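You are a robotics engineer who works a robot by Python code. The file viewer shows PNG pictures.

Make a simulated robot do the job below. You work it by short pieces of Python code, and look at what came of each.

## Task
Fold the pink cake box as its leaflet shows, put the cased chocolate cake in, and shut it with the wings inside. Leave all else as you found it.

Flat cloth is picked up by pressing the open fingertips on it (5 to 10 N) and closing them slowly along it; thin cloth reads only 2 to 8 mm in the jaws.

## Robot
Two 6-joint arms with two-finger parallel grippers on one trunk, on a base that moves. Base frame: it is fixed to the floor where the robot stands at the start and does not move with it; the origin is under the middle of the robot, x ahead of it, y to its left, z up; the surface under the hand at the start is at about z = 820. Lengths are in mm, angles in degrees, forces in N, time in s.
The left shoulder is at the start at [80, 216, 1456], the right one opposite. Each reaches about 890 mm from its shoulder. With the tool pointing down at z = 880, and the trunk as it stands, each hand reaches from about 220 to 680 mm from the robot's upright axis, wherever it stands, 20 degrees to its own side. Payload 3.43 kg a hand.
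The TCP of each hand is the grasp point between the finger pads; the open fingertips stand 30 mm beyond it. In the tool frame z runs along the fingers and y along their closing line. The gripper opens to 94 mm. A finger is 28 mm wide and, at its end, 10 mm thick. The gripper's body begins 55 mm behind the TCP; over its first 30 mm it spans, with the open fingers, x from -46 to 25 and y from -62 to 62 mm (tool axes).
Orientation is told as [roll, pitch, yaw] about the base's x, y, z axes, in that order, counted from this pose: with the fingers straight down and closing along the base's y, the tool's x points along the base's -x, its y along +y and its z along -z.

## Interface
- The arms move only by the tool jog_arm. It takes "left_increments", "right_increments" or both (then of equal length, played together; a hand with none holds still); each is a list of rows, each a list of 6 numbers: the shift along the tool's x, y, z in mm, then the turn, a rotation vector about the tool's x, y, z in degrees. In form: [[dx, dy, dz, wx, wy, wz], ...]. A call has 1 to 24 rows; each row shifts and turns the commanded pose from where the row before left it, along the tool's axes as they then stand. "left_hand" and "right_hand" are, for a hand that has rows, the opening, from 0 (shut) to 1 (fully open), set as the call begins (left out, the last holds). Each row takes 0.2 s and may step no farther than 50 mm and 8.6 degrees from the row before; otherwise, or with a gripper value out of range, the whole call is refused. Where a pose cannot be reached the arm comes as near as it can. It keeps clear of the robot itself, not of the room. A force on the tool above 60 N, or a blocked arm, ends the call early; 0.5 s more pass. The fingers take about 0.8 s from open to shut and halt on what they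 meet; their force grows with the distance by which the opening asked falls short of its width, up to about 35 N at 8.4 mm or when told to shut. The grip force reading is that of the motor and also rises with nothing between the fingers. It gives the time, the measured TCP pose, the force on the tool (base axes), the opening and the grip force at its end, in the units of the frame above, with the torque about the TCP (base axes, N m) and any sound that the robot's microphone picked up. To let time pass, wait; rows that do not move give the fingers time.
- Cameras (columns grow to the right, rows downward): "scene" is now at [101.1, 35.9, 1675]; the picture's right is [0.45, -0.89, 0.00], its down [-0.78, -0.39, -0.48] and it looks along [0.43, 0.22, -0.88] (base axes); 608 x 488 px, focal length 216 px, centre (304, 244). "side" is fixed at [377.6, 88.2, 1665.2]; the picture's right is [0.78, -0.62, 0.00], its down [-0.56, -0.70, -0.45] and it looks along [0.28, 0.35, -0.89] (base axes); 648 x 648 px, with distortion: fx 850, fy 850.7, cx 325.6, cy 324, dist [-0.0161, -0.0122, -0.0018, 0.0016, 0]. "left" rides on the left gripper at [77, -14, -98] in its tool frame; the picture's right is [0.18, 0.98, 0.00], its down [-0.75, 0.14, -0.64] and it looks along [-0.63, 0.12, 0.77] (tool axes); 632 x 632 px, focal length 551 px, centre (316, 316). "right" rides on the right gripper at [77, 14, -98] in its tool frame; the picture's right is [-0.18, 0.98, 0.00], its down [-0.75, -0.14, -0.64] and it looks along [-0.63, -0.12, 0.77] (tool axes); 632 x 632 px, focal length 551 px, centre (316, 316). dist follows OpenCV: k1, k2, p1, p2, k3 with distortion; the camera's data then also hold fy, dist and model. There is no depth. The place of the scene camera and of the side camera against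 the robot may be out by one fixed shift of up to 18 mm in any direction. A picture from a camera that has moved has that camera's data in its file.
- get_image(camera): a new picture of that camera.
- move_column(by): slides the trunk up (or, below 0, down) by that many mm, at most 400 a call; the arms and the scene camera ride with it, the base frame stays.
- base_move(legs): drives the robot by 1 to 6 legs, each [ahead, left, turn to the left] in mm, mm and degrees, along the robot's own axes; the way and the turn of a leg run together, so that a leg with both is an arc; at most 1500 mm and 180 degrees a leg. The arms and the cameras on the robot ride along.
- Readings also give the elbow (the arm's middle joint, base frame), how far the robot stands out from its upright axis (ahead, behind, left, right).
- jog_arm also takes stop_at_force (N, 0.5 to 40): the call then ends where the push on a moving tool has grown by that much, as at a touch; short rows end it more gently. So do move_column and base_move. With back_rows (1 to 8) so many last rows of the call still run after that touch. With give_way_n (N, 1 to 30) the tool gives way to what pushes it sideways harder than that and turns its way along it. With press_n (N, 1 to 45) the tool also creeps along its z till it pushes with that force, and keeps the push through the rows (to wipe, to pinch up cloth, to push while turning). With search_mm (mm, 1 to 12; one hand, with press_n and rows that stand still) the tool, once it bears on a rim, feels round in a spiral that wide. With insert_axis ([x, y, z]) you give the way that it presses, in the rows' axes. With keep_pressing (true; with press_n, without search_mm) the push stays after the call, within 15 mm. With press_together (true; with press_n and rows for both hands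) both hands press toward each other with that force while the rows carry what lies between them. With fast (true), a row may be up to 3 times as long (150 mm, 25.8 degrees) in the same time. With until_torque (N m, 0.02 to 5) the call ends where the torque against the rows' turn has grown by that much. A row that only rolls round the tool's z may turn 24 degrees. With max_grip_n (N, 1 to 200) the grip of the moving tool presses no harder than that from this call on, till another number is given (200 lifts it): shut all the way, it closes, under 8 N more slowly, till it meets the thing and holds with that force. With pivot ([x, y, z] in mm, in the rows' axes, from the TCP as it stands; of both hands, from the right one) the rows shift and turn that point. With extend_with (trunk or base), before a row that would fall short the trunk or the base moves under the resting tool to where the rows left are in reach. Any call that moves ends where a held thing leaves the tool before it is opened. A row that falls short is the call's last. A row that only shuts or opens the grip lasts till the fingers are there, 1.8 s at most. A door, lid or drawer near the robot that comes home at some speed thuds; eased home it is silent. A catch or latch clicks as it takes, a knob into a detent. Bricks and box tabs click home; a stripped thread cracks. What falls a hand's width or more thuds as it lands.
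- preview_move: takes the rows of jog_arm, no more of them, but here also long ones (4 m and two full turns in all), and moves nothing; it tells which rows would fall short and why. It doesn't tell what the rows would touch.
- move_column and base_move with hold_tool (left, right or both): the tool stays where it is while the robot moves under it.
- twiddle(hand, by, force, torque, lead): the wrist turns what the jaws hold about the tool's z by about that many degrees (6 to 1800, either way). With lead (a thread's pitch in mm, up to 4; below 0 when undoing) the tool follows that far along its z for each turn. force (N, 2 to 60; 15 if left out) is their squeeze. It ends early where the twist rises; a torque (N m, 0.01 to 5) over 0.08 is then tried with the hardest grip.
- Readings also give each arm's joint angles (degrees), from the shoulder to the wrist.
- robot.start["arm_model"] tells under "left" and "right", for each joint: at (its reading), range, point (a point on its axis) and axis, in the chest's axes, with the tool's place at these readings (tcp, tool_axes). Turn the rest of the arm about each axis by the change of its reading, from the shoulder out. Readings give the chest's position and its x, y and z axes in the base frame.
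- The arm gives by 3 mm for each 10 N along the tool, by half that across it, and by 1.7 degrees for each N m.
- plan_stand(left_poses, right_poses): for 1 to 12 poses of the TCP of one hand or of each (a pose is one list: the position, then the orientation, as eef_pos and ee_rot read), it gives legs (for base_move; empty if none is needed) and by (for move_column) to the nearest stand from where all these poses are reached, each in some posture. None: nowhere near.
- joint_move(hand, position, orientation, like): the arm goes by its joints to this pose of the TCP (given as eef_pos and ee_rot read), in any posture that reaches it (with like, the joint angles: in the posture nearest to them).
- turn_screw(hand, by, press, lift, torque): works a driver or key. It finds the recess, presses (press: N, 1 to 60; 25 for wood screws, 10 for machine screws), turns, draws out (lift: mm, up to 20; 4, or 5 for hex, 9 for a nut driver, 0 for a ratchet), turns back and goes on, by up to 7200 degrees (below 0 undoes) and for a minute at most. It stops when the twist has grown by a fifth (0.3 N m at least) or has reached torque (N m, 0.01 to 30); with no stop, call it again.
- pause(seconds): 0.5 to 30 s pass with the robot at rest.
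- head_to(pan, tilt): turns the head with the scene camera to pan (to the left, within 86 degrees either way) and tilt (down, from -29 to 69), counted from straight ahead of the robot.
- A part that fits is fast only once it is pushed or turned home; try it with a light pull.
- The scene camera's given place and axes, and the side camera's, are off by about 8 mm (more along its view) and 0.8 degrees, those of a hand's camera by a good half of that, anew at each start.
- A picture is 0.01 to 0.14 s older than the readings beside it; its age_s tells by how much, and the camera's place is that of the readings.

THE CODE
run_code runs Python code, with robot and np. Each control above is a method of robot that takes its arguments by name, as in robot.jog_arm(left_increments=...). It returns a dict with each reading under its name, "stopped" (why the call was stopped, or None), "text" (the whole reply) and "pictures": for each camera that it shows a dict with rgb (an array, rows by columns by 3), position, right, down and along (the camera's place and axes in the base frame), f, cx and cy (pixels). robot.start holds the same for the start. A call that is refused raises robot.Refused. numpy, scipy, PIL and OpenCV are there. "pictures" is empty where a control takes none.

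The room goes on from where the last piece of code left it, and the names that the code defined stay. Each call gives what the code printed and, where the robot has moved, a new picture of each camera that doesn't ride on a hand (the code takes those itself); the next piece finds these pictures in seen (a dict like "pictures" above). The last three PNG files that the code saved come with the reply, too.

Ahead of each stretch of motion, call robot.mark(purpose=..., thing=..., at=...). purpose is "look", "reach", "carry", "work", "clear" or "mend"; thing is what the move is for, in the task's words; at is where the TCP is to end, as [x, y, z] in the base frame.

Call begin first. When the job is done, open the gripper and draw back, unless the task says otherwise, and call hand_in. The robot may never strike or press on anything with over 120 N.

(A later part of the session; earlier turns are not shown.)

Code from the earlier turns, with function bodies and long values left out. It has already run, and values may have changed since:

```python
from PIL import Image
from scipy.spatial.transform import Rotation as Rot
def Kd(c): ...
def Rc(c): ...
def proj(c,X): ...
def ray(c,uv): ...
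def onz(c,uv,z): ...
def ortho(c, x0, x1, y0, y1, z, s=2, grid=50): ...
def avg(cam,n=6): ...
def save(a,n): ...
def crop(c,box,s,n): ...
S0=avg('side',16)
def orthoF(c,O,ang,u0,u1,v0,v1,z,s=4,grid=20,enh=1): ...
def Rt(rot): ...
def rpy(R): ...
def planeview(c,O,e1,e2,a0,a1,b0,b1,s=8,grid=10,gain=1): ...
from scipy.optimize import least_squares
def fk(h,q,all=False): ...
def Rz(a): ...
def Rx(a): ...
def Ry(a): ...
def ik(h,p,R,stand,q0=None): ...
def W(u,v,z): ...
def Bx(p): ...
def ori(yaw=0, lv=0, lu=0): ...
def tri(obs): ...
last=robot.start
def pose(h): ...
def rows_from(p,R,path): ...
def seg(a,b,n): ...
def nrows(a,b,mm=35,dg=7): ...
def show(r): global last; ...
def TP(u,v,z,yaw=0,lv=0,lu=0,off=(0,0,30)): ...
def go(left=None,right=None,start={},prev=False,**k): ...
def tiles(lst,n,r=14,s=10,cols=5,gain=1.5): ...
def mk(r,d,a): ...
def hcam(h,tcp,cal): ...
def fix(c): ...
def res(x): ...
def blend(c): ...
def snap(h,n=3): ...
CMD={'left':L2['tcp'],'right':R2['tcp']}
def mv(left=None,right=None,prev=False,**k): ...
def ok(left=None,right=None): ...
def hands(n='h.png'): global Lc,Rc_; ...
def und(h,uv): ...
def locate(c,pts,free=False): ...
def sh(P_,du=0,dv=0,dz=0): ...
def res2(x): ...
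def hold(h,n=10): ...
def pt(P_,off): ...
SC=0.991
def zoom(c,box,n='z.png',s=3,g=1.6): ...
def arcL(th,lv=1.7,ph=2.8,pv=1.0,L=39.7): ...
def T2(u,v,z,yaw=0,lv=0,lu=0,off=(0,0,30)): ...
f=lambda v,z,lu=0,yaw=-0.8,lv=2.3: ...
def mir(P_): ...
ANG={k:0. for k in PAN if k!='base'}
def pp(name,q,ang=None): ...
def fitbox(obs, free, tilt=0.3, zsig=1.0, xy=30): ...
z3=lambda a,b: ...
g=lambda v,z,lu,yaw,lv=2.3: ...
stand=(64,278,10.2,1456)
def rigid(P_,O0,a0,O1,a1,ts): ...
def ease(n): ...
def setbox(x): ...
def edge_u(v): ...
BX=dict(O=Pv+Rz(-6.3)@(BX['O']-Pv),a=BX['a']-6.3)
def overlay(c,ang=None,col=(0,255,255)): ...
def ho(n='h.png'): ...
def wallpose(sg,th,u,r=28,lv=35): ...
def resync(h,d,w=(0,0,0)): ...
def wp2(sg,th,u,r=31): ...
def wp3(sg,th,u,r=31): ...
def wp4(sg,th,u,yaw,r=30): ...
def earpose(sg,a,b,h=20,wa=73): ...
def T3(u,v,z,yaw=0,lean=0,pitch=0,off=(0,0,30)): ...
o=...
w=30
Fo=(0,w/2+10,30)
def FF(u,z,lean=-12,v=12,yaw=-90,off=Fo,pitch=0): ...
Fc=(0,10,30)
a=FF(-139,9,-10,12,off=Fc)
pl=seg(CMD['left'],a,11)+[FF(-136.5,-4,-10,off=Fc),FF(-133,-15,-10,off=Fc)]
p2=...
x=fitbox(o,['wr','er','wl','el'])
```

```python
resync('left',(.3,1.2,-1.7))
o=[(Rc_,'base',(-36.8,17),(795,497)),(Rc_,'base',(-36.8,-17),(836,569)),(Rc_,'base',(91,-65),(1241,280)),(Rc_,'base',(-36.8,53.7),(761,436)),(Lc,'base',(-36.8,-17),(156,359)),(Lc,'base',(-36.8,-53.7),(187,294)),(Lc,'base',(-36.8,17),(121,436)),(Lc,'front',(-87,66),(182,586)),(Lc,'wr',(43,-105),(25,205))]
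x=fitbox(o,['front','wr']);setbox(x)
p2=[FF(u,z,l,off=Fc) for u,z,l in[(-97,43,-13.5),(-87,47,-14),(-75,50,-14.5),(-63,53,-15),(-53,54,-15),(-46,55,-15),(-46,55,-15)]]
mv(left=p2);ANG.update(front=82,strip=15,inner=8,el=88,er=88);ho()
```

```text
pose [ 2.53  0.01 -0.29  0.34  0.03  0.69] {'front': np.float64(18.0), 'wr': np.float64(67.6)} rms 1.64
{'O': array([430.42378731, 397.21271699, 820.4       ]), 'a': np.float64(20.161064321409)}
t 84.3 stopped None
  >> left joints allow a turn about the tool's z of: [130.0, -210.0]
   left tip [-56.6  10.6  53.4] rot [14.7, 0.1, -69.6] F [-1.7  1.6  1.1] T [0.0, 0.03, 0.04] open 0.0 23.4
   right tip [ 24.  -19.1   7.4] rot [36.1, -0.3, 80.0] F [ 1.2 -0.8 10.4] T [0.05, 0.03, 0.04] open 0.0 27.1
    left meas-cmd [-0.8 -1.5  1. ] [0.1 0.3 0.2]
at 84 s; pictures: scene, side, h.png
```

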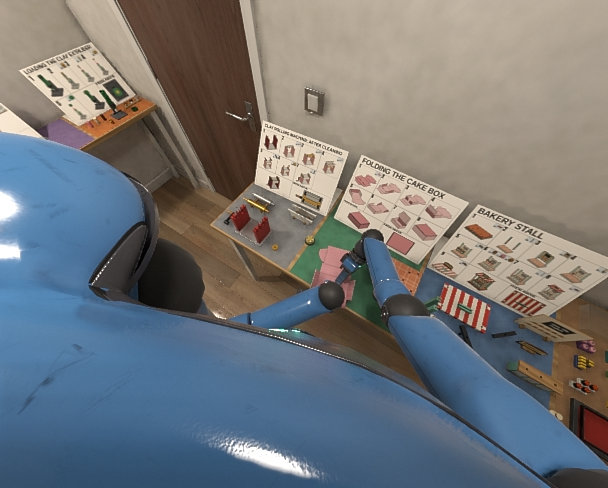

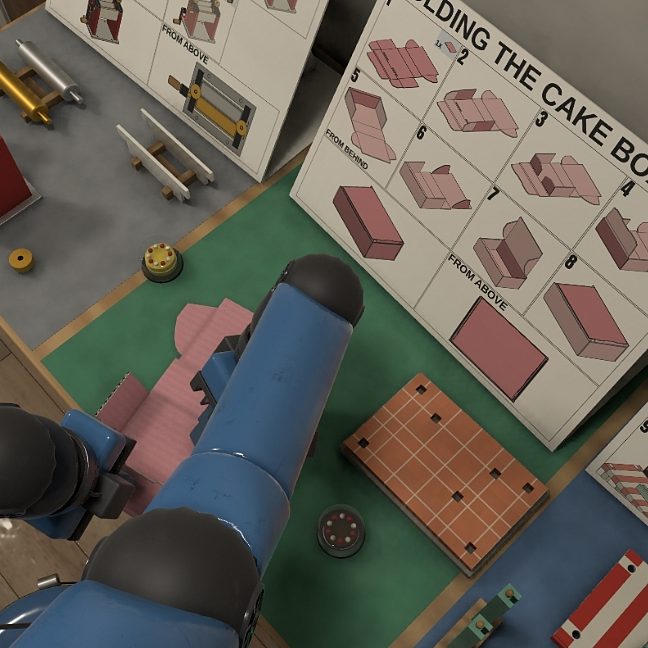

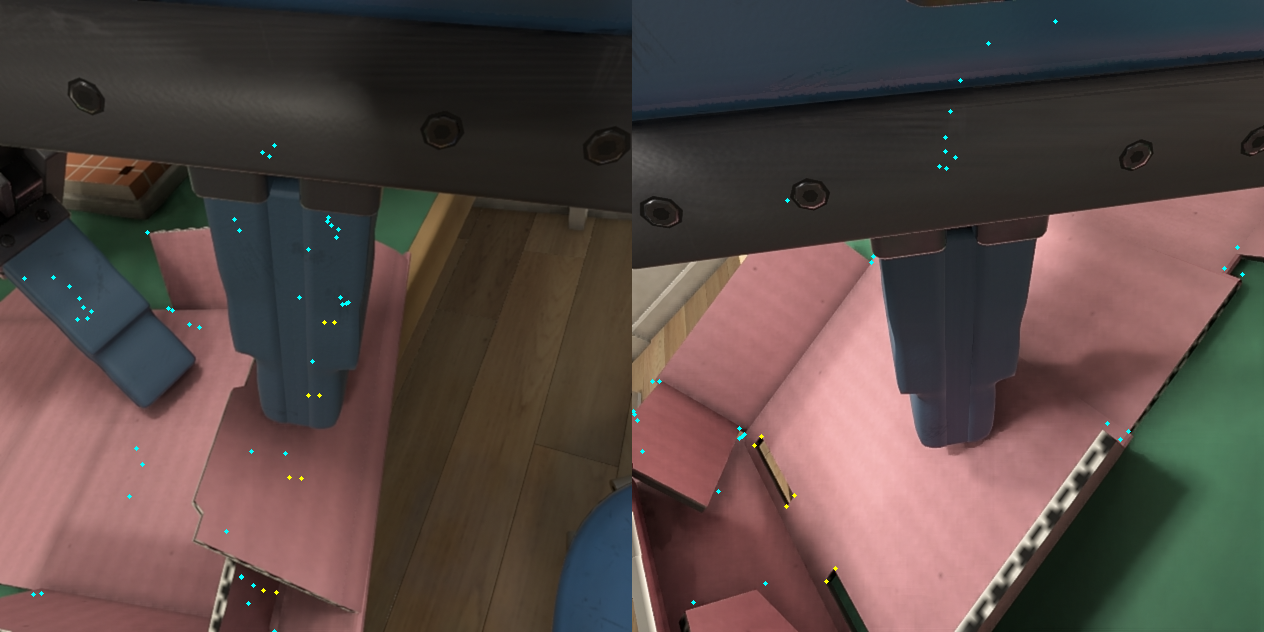

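```python
o=[(Lc,'inner',(-93,62,0),(355,610)),(Lc,'inner',(-131.5,59.5,0),(195,539)),(Lc,'inner',(-134.5,51,0),(194,501)),(Lc,'inner',(-134.5,19,0),(232,391)),(Lc,'front',(-87,-66,0),(410,255)),(Lc,'wr',(43,-105),(151,233)),(Lc,'base',(43,-65),(174,309)),(Lc,'wl',(43,105),(40,592))][:-1]
ANG.update(front=50,strip=45,inner=45);x=fitbox(o,['front','strip','inner','wr'],xy=1);ANG.update(zip(['front','strip','inner'],x[6:9]))
for n,q in[('front',(-87,0,.9)),('inner',(-93,0,.9)),('inner',(-131.5,0,.9))]:print(n,pp(n,q).round(1))
print(pt(pose('left'),Fc))
for n,sg in(('el',1),('er',-1)): print([pp(n,(a,b*sg)).round(1) for a,b in[(-75,103),(-94.5,93.5),(-94.5,68)]])
```

```text
pose [ 0.32  0.56  0.37 -0.88  1.21 -0.03] {'front': np.float64(45.0), 'strip': np.float64(43.9), 'inner': np.float64(57.8), 'wr': np.float64(68.4)} rms 2.19
front [-74.2   0.   30. ]
inner [-74.3   0.   35.9]
inner [-42.4   0.   56.9]
[-46.96564685  10.59201048  55.91958719]
[array([-42.8,  52.1,  48.6]), array([-43.5,  30.7,  48.5]), array([-43.5,  19.7,  25.7])]
[array([-42.8, -48.7,  47.6]), array([-43.5, -27.3,  45.9]), array([-43.5, -18. ,  22.4])]
at 84 s; pictures: none, as the robot has not moved
```

```python
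def chain(t1,beta,s):
    ang=dict(ANG,front=t1,strip=beta*.45,inner=beta*.55);X=pp('inner',(-93-s/SC,0,0),ang);return X[0],X[2]
Fp=(0,15,30);Np=(0,-15,30);Fo=(0,25,30)
pl=[FF(-47.5,55,-19,off=(0,20,30)),FF(-47.5,55,-23,off=Fo),FF(-47,55,-27,off=Fo),FF(-45,55.3,-30,off=Fo),FF(*chain(54,101,23.5),-33,off=Fp),FF(*chain(60,102,23.5),-35,off=Fp),FF(*chain(66,102,23.5),-33,off=Fp)]
for P_ in pl: print(pt(P_,Fo).round(1),pt(P_,Fp).round(1),pt(P_,Np).round(1))
if ok(pl):
    robot.mark(purpose='work',thing='pink cake box: fold the front wall up',at=pl[-1][0].tolist())
    mv(left=pl,left_hand=30/94);ANG.update(front=66,strip=46,inner=56);ho()
```

```text
[-42.8  12.   56.6] [-52.2  12.   53.4] [-80.6  12.   43.6]
[-47.5  12.   55. ] [-56.7  12.   51.1] [-84.3  12.   39.4]
[-47.  12.  55.] [-55.9  12.   50.5] [-82.6  12.   36.8]
[-45.   12.   55.3] [-53.7  12.   50.3] [-79.6  12.   35.3]
[-39.   12.   56.2] [-47.4  12.   50.8] [-72.5  12.   34.4]
[-33.8  12.   56.1] [-42.   12.   50.4] [-66.5  12.   33.1]
[-28.4  12.   55.2] [-36.8  12.   49.8] [-62.   12.   33.4]
PREVIEW every row is in reach
t 86.0 stopped None
  >> left joints allow a turn about the tool's z of: [150.0, -190.0]
   left tip [-50.8   9.8  45. ] rot [33.0, 0.0, -70.0] F [-5.7 -0.1  5.6] T [-0.04, 0.05, -0.09] open 30.4 1.1
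   right tip [ 24.  -19.    7.3] rot [36.0, -0.3, 79.9] F [3.2 0.5 8.1] T [0.04, 0.0, -0.02] open 0.0 27.0
    left meas-cmd [-1.4 -2.2  3.5] [ 0.  -0.  -0.2]
at 86 s; pictures: scene, side, h.png
```

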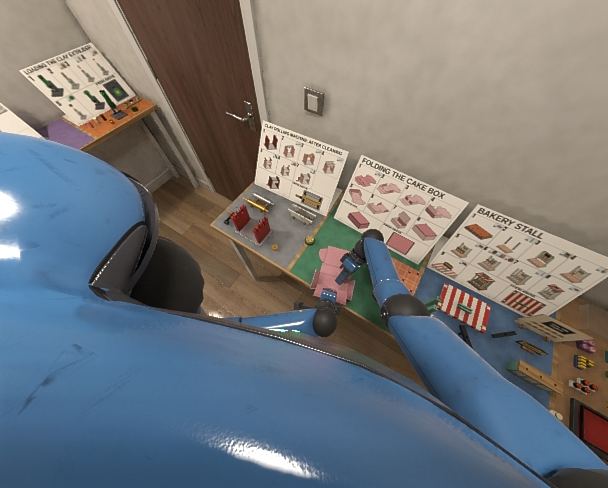

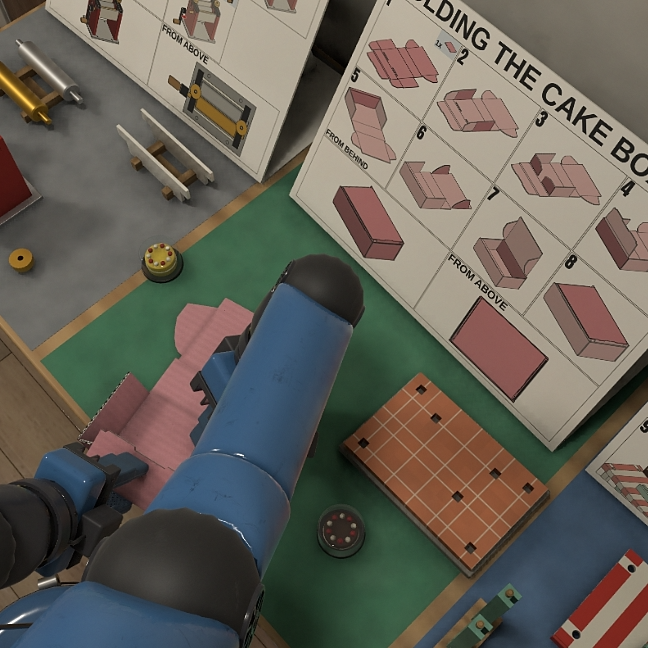

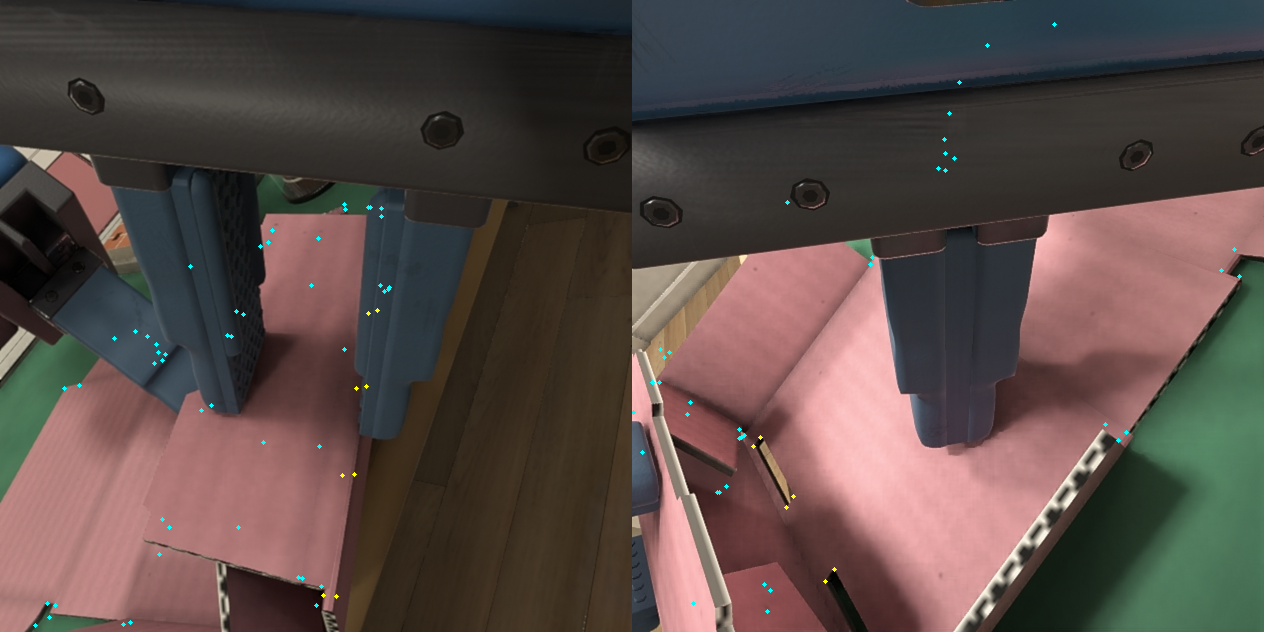

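```python
zoom(Lc,(130,282,480,632),'z.png');zoom(Rc_,(0,282,350,632),'z2.png')
o=[(Lc,'inner',(-93,62,0),(322,588)),(Lc,'inner',(-131.5,59.5,0),(145,540)),(Lc,'inner',(-134.5,51,0),(143,503)),(Lc,'inner',(-134.5,19,0),(186,394)),(Lc,'inner',(-131.5,-59.5,0),(267,214)),(Lc,'front',(-87,66,0),(333,611)),(Lc,'base',(43,65),(52,613)),(Rc_,'el',(-94.5,68),(737,470)),(Rc_,'er',(-94.5,-68),(778,563)),(Rc_,'wr',(43,-105),(1104,430)),(Rc_,'base',(-36.8,17),(795,497)),(Rc_,'base',(-36.8,-17),(836,569)),(Rc_,'base',(91,-65),(1241,280)),(Rc_,'wl',(-43,105),(661,380))]
fr=['front','strip','inner','wr','er','wl','el']
x=fitbox(o,fr,xy=1);ANG.update(zip(fr,x[6:]))
for n,q in[('front',(-87,0,.9)),('inner',(-93,0,.9)),('inner',(-131.5,0,.9))]:print(n,pp(n,q).round(1))
print(pt(Lc['tcp'],Fp),pt(Lc['tcp'],Np))
for n,sg in(('el',1),('er',-1)): print([pp(n,(a,b*sg)).round(1) for a,b in[(-75,103),(-94.5,93.5),(-94.5,68)]])
```

```text
pose [ 2.89  0.42  3.54 -1.55  1.93 -3.59] {'front': np.float64(59.7), 'strip': np.float64(114.8), 'inner': np.float64(-22.5), 'wr': np.float64(68.1), 'er': np.float64(94.2), 'wl': np.float64(67.3), 'el': np.float64(95.7)} rms 11.39
front [-65.9   0.   36.4]
inner [-59.9   0.   37. ]
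inner [-26.3   0.   54.9]
[-37.71877711   9.90314671  52.69381891] [-62.86238478   9.98869517  36.32947734]
[array([-38.6,  49.9,  47.8]), array([-36.7,  28.5,  46.5]), array([-36.7,  18.8,  23.2])]
[array([-39.4, -49.1,  47.6]), array([-38. , -27.7,  46. ]), array([-38. , -18.3,  22.6])]
at 86 s; pictures: z.png, z2.png
```

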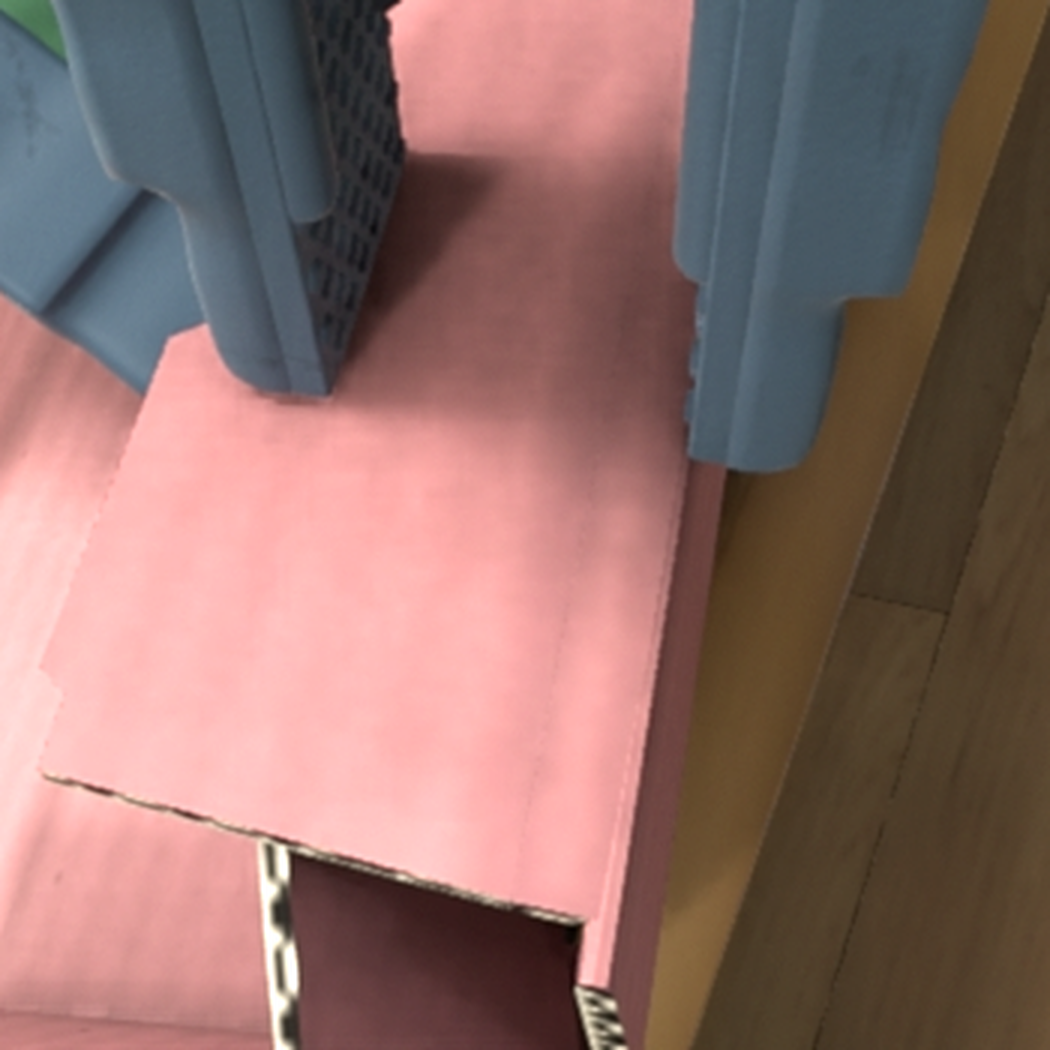

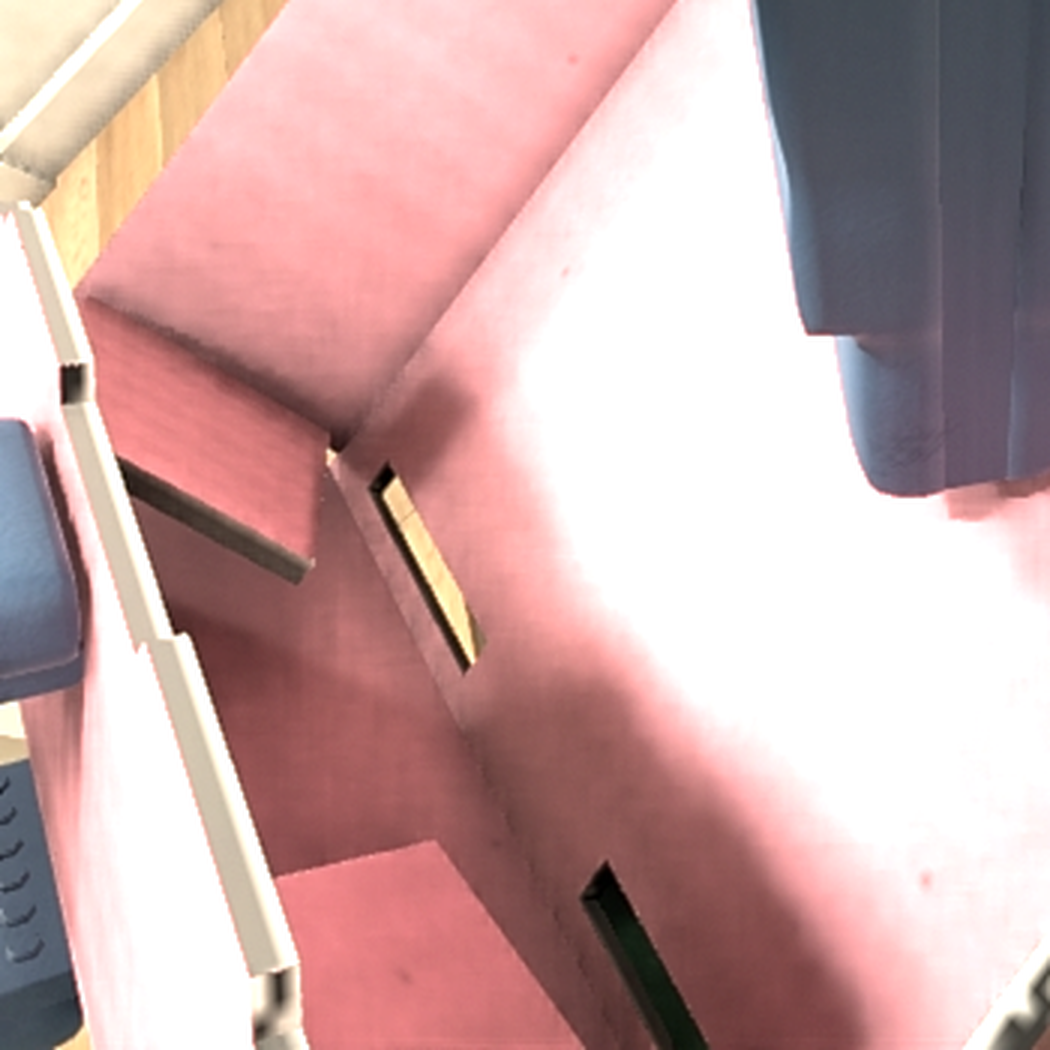

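```python
zl=lambda a,b:(130+(a+.5)/3-.5,282+(b+.5)/3-.5);zr=lambda a,b:(632+(a+.5)/3-.5,282+(b+.5)/3-.5)
o=[(Lc,'inner',(-93,62,0),zl(520,903)),(Lc,'inner',(-131.5,59.5,0),zl(42,772)),(Lc,'inner',(-134.5,51,0),zl(38,665)),(Lc,'inner',(-134.5,19,0),zl(168,338)),(Lc,'inner',(-131.5,-59.5,0),(267,214)),(Lc,'front',(-87,66,0),zl(607,990)),(Lc,'base',(91,65),(52,613)),(Lc,'base',(181,-60.5),(65,388)),(Rc_,'el',(-94.5,68),zr(315,563)),(Rc_,'er',(-94.5,-68),zr(437,840)),(Rc_,'wr',(43,-105),(1104,430)),(Rc_,'base',(-36.8,17),(795,497)),(Rc_,'base',(-36.8,-17),(836,569)),(Rc_,'base',(91,-65),(1241,280)),(Rc_,'wl',(-43,105),zr(75,290)),(Rc_,'inner',(-134.5,-19),zr(187,633)),(Rc_,'inner',(-134.5,-51),zr(292,963)),(Rc_,'inner',(-134.5,19),zr(90,360))]
o.pop(7)
ANG.update(front=66,strip=46,inner=50)
x=fitbox(o,fr,xy=1,tilt=.1);ANG.update(zip(fr,x[6:]))
for n,q in[('front',(-87,0,.9)),('inner',(-93,0,.9)),('inner',(-131.5,0,.9))]:print(n,pp(n,q).round(1))
print(pt(Lc['tcp'],Fp),pt(Lc['tcp'],Np))
for n,sg in(('el',1),('er',-1)): print([pp(n,(a,b*sg)).round(1) for a,b in[(-75,103),(-94.5,93.5),(-94.5,68)]])
for c,n,q,uv in o: print(n,q,(proj(fix(c),W(*(x[:3]+Rz(x[3])@pp(n,q))))-und(c['hand'],uv)).round(0))
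```

```text
pose [ 0.17 -0.28 -0.24 -0.7   0.03 -0.01] {'front': np.float64(62.8), 'strip': np.float64(82.1), 'inner': np.float64(8.2), 'wr': np.float64(68.9), 'er': np.float64(95.2), 'wl': np.float64(64.8), 'el': np.float64(97.4)} rms 1.68
front [-63.9   0.   37.5]
inner [-59.1   0.   40.9]
inner [-25.    0.   58.1]
[-37.71877711   9.90314671  52.69381891] [-62.86238478   9.98869517  36.32947734]
[array([-37.7,  52.1,  48.3]), array([-35.2,  30.8,  48. ]), array([-35.2,  20. ,  25.1])]
[array([-38.9, -48.6,  47.4]), array([-37.1, -27.3,  45.6]), array([-37.1, -18.2,  22. ])]
inner (-93, 62, 0) [ 0. -0.]
inner (-131.5, 59.5, 0) [ 1. -3.]
inner (-134.5, 51, 0) [-3. -1.]
inner (-134.5, 19, 0) [-4.  2.]
inner (-131.5, -59.5, 0) [-1.  2.]
front (-87, 66, 0) [0. 1.]
base (91, 65) [ 2. -1.]
el (-94.5, 68) [1. 0.]
er (-94.5, -68) [-3. -3.]
wr (43, -105) [-1. -0.]
base (-36.8, 17) [1. 2.]
base (-36.8, -17) [2. 0.]
base (91, -65) [-2. -1.]
wl (-43, 105) [ 2. -2.]
inner (-134.5, -19) [3. 4.]
inner (-134.5, -51) [0. 2.]
inner (-134.5, 19) [-0.  1.]
at 86 s; pictures: none, as the robot has not moved
```

```python
resync('left',(-.6,-1.5,.8))
pl=[FF(-38,57,-29,off=Fo),FF(-50,59,-22,14,off=Fo),FF(-64,61,-15,17,off=Fo),FF(-77,63,-8,20,off=Fo),FF(-88,67,-2,25,-86,off=Fo),FF(-90,78,3,34,-81,off=Fo)]
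if ok(pl):
    robot.mark(purpose='mend',thing='pink cake box: ease the front wall off the ears',at=pl[-1][0].tolist())
    mv(left=pl);ANG.update(front=33,strip=24,inner=26,el=85,er=85)
    CMD['right']=sh(pose('right'),0,0,-3)
    a=T3(24,-48,52,28,-16);b=T3(22,-72,50,0,0)
    pr=seg(CMD['right'],a,5)+seg(a,b,4)
    if ok(right=pr):
        robot.mark(purpose='reach',thing='pink cake box: right side wall',at=T3(22,-68,8)[0].tolist())
        mv(right=pr,right_hand=40/94)
    ho()
```

```text
PREVIEW every row is in reach
t 87.7 stopped None
  >> left joints allow a turn about the tool's z of: [130.0, -200.0]
   left tip [-112.9   31.1   79.6] rot [-3.0, 0.0, -60.9] F [ 0.2 -1.1  0.2] T [-0.01, -0.03, 0.02] open 29.7 0.1
   right tip [ 24.  -19.    7.3] rot [36.2, -0.2, 79.9] F [ 1.4  0.6 11.3] T [0.04, 0.06, -0.05] open 0.0 27.2
    left meas-cmd [1.8 1.  0.3] [-0.   0.  -0.1]
PREVIEW every row is in reach
t 89.9 stopped None
  >> right joints allow a turn about the tool's z of: [150.0, -190.0]
   left tip [-113.    30.3   78.5] rot [-2.9, 0.1, -60.9] F [ 0.3 -0.9  0.4] T [0.0, 0.02, 0.01] open 29.7 0.0
   right tip [ 20.4 -70.2  49. ] rot [-0.5, 0.0, 20.0] F [ 0.5  0.4 -0.7] T [0.03, 0.0, -0.01] open 39.8 0.1
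    right meas-cmd [-1.6  2.1 -1. ] [-0.5  0.  -0.2]
at 90 s; pictures: scene, side, h.png
```

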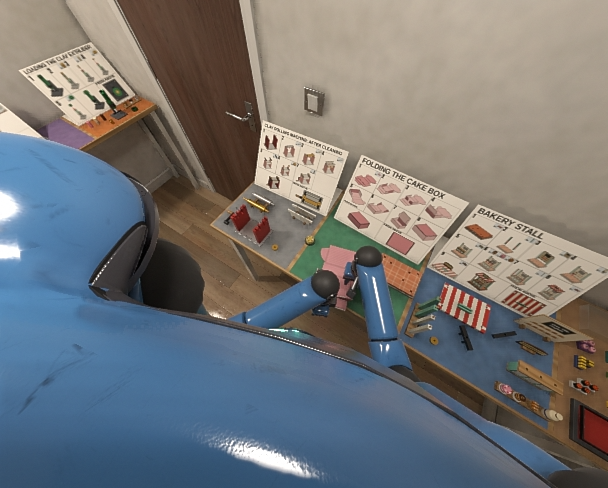

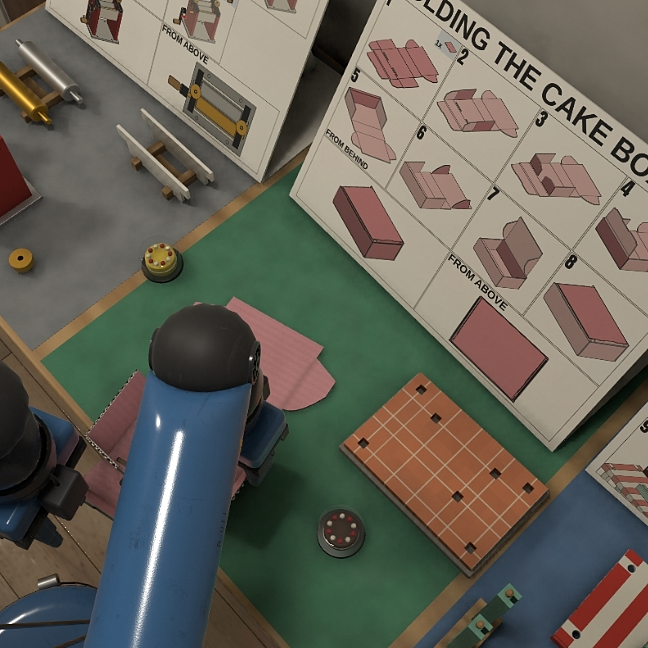

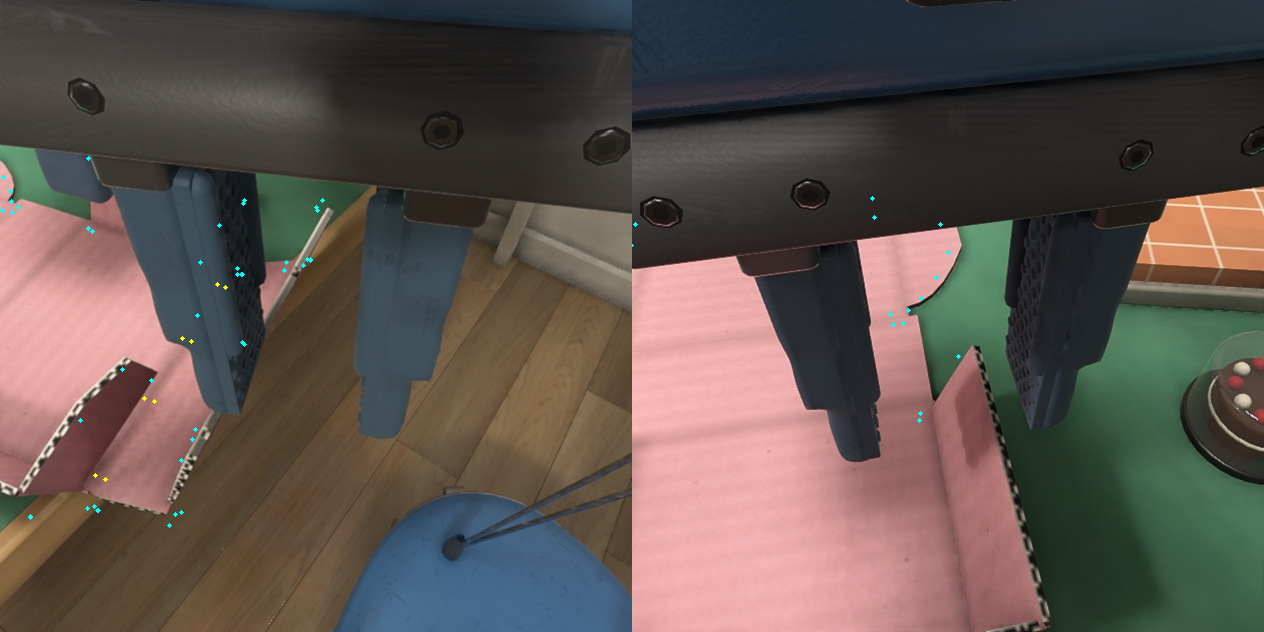

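```python
o=[(Rc_,'base',(91,-65),(918,315)),(Rc_,'base',(43,-65),(934,404)),(Rc_,'wr',(43,-105),(973,346)),(Rc_,'wr',(-43,-105),(1041,624)),(Rc_,'base',(97,-60.5),(906,308)),
(Lc,'el',(-94.5,68,0),(158,372)),(Lc,'el',(-94.5,93.5,0),(130,359)),(Lc,'wl',(-43,105,0),(14,495)),(Lc,'inner',(-131.5,-59.5,.9),(331,209)),(Lc,'inner',(-131.5,59.5,.9),(172,500)),(Lc,'front',(-87,66,.9),(166,514)),(Lc,'base',(43,-65),(92,220)),(Lc,'base',(-45.5,65),(86,490))]
fr=['wr','wl','el','front','inner'];x=fitbox(o,fr,tilt=.1,zsig=.5);ANG.update(zip(fr,x[6:]));setbox(x)
save(np.hstack([overlay(Lc),overlay(Rc_)]),'h.png')
for n,q in[('front',(-87,0,.9)),('inner',(-93,0,.9)),('inner',(-131.5,0,.9)),('wr',(22,-105,0))]:print(n,pp(n,q).round(1))
print(pt(Rc_['tcp'],(0,0,30)),pt(CMD['right'],(0,0,30)))
```

```text
pose [ 6.42 -4.11 -0.14 -2.16 -0.91  0.24] {'wr': np.float64(66.7), 'wl': np.float64(71.1), 'el': np.float64(81.0), 'front': np.float64(21.1), 'inner': np.float64(34.1)} rms 6.53
{'O': array([437.86066089, 395.56996214, 820.4       ]), 'a': np.float64(18.003269013335682)}
front [-83.5   0.   15.7]
inner [-87.7   0.   19.9]
inner [-94.9   0.   57.4]
wr [ 21.8 -80.9  37. ]
[ 16.50281466 -65.32749462  49.64031752] [ 18.13029726 -67.25976072  50.        ]
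at 90 s; pictures: h.png
```

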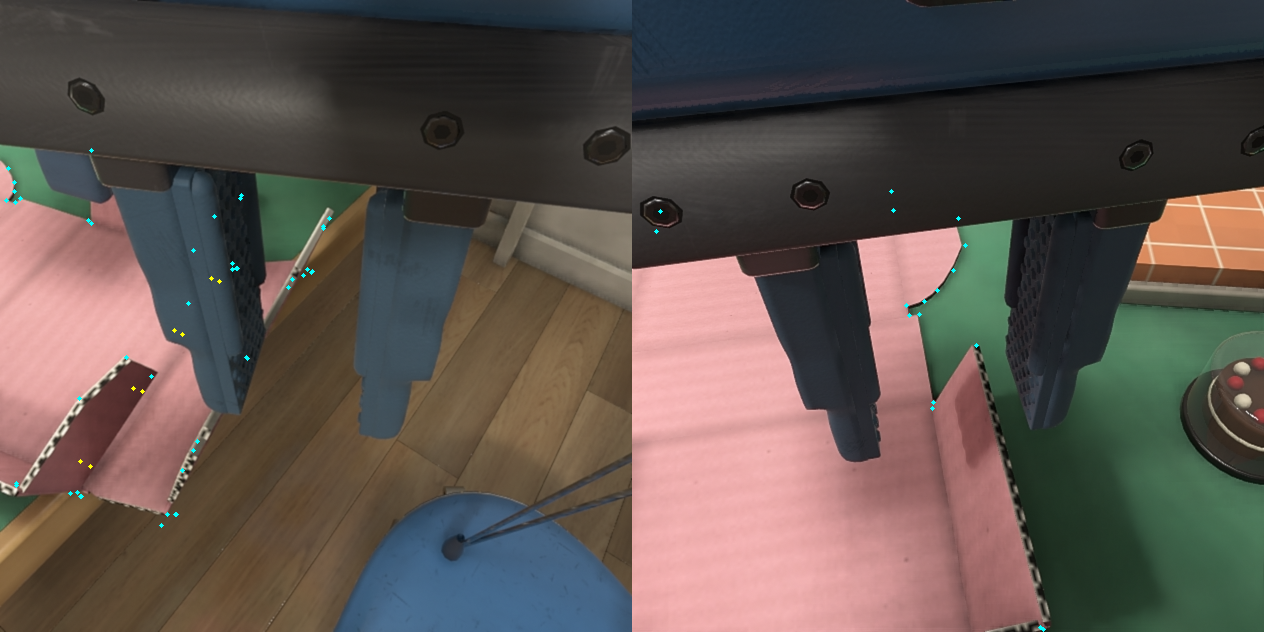

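```python
resync('right',(-1.6,1.9,-.6),(-.4,0,-.2))
pr=[T3(22,-69,42),T3(22,-68,26),T3(22,-65.5,14)]
robot.mark(purpose='reach',thing='pink cake box: right side wall',at=pr[-1][0].tolist())
mv(right=pr);mv(right=[CMD['right']],right_hand=0)
ANG['wr']=90
if 0.2<last['right_opening']<4 or True: ho()
```

```text
t 90.8 stopped None
  >> right joints allow a turn about the tool's z of: [150.0, -190.0]
   left tip [-120.5   29.9   78.5] rot [-2.9, 0.1, -60.9] F [ 0.1 -1.1  0.3] T [-0.01, 0.0, 0.03] open 29.7 0.1
   right tip [ 22.7 -66.4  14.5] rot [-0.1, 0.1, 18.2] F [-0.3  0.6 -0.2] T [0.03, 0.01, 0.03] open 39.8 0.0
    right meas-cmd [ 0.7 -0.8  0.5] [-0.1  0.1  0.2]
t 91.5 stopped None
  >> right joints allow a turn about the tool's z of: [150.0, -190.0]
   left tip [-120.7   30.1   78.5] rot [-2.9, 0.1, -60.9] F [ 0.4 -0.3 -0.4] T [0.03, 0.0, 0.03] open 29.7 0.0
   right tip [ 23.2 -64.2  16.6] rot [0.0, -0.1, 18.2] F [-0.2  1.1  4.5] T [0.06, 0.0, 0.0] open 2.1 35.3
    right meas-cmd [1.1 1.3 2.6] [ 0.  -0.1  0.2]
at 92 s; pictures: scene, side, h.png
```

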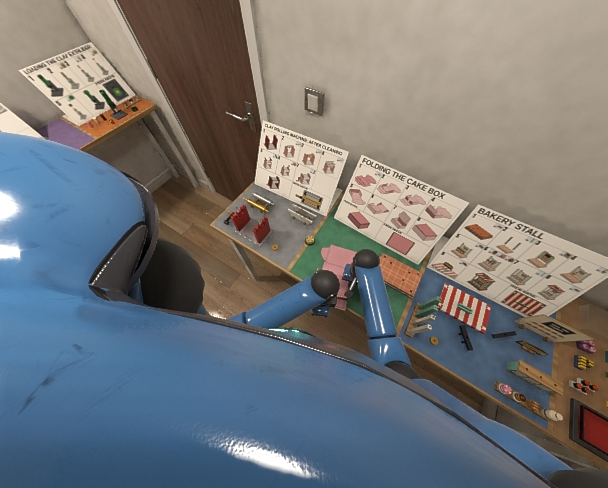

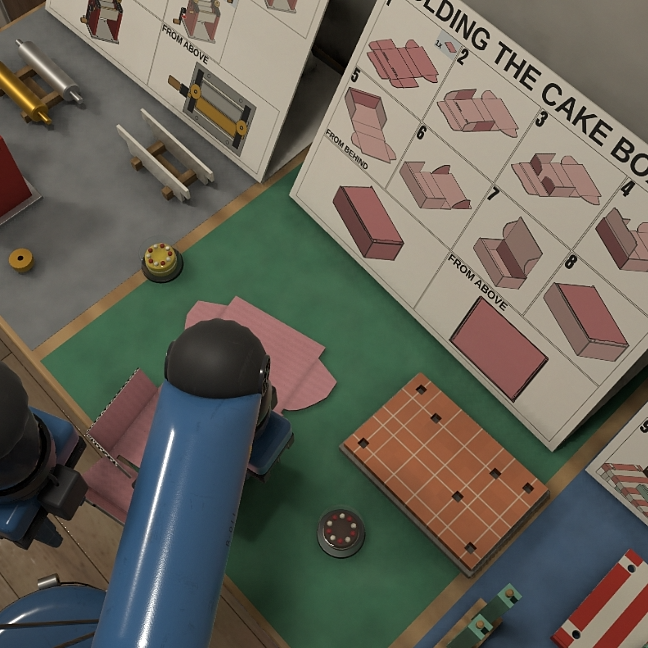

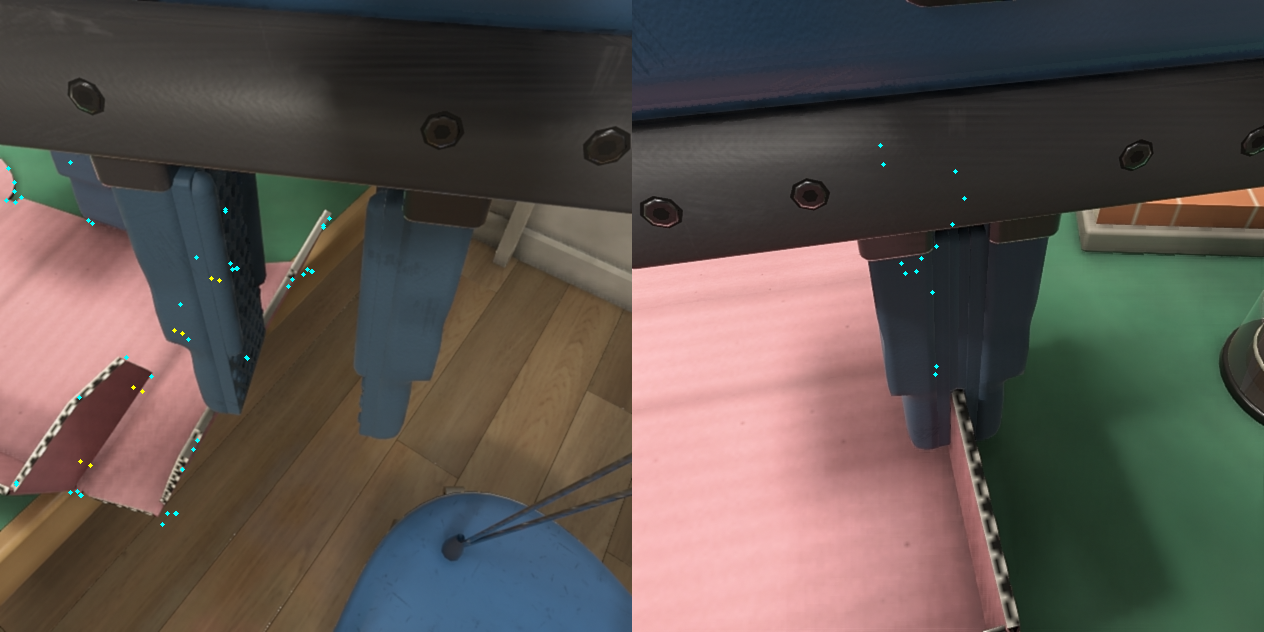

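```python
TH=2.2
BX['O']=W(0,1,0)
O1=np.array([462,402,820.4]);a1=14
pr=rigid(sh(CMD['right'],dz=.6),BX['O'],BX['a'],O1,a1,ease(6))
BX=dict(O=O1,a=a1)
Nc=(-14,-35,30);Fc2=(-14,35,30)
def ST(u,v,z,yaw=-60,lean=14): return T3(u,v,z,yaw,lean,0,Nc)
resync('left',(1.2,.3,0))
a=ST(-108,54,80);pl=seg(CMD['left'],a,6)
for P_ in pl: print(pt(P_,Nc).round(),pt(P_,Fc2).round())
if ok(pl,pr):
    robot.mark(purpose='carry',thing='pink cake box: slide it onto the table',at=pr[-1][0].tolist())
    mv(pl,pr,left_hand=70/94);ANG.update(wl=66);ho()
```

```text
[-167.    7.   81.] [-100.   29.   75.]
[-155.   17.   81.] [-90.  41.  73.]
[-143.   26.   81.] [-79.  52.  70.]
[-132.   35.   80.] [-69.  64.  68.]
[-120.   45.   80.] [-59.  76.  65.]
[-108.   54.   80.] [-49.  88.  63.]
PREVIEW every row is in reach
t 93.3 stopped None
  >> left joints allow a turn about the tool's z of: [130.0, -210.0]
  >> right joints allow a turn about the tool's z of: [140.0, -190.0]
   left tip [-86.1  86.   72.8] rot [-14.2, -0.2, -46.0] F [-0.8  0.1  0.4] T [0.01, 0.03, 0.0] open 69.9 0.1
   right tip [ 21.8 -67.   16.5] rot [0.2, -0.1, 14.4] F [-0.4 -0.3  2.3] T [0.01, 0.08, 0.06] open 1.9 35.1
    left meas-cmd [-0.4  3.   1.3] [-0.3  0.1 -0. ]
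    right meas-cmd [-0.3 -0.6  1.9] [ 0.2 -0.1  0.4]
at 93 s; pictures: scene, side, h.png
```

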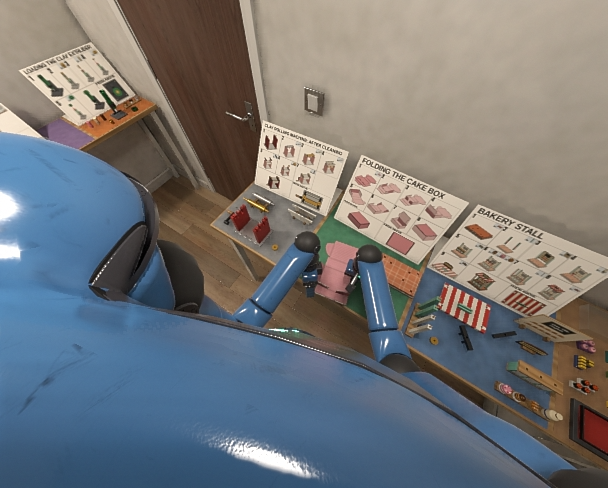

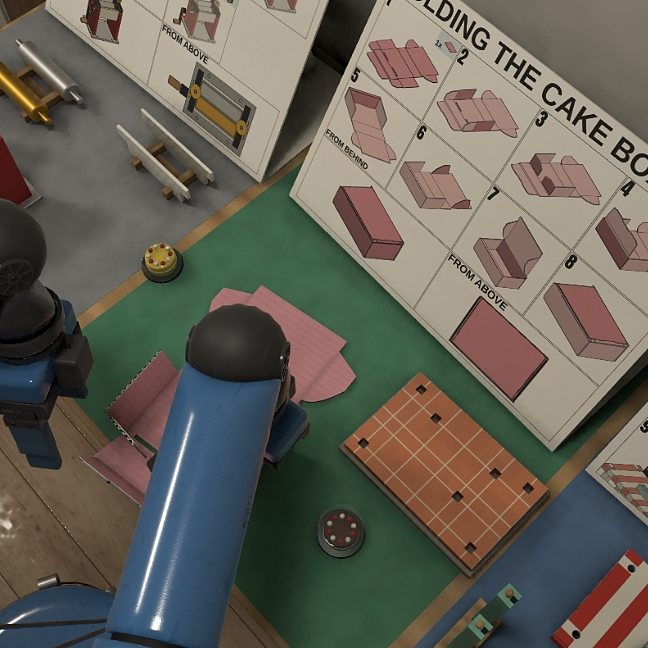

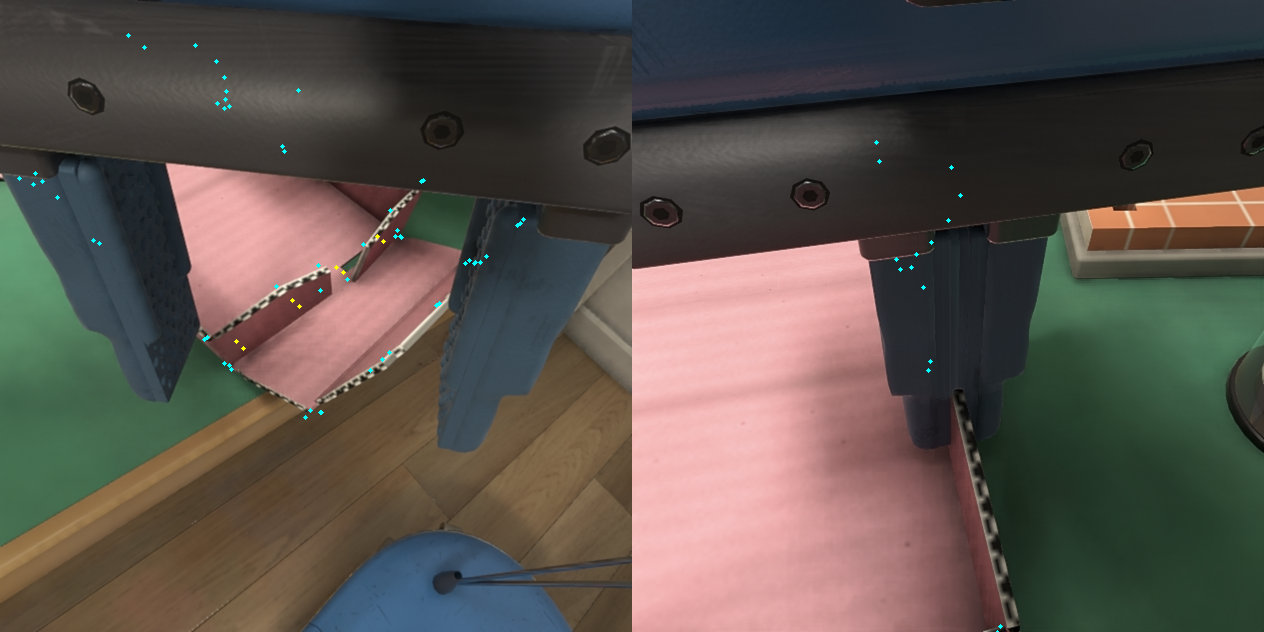

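```python
# side camera calibration from the flat blank at the start
Q=np.array([(181,60),(181,-60),(43,105),(43,-105),(-94,93),(-94,-93),(-131,59),(-131,-59),(0,0)],float)
uvs=proj(S0,np.array([487,381.5,821])+np.c_[Q,np.zeros(len(Q))]@Rz(17.5).T)
Xt=np.array([492.2,381.2,822.4])+np.c_[Q*SC,np.zeros(len(Q))]@Rz(17.15).T
def sc(x):
    Rr=Rc(S0)@Rot.from_rotvec(x[3:],degrees=True).as_matrix();return dict(S0,position=S0['position']+x[:3],right=Rr[0],down=Rr[1],along=Rr[2])
s_=least_squares(lambda x:np.r_[(proj(sc(x),Xt)-uvs).ravel()/.5,x[:3]/8,x[3:]/.6],np.zeros(6));print(s_.x.round(2));SCAL=s_.x
def side(n=3): return dict(sc(SCAL),rgb=avg('side',n)['rgb'])
Sd=side();im=Image.fromarray(overlay(Sd)).crop((50,250,380,560));im.resize((990,930),Image.LANCZOS).save('s.png')
zoom(Lc,(170,150,480,440),g=1.2)
```

```text
[ 3.96  3.01 -6.16  0.    0.03  0.35]
at 93 s; pictures: s.png, z.png
```

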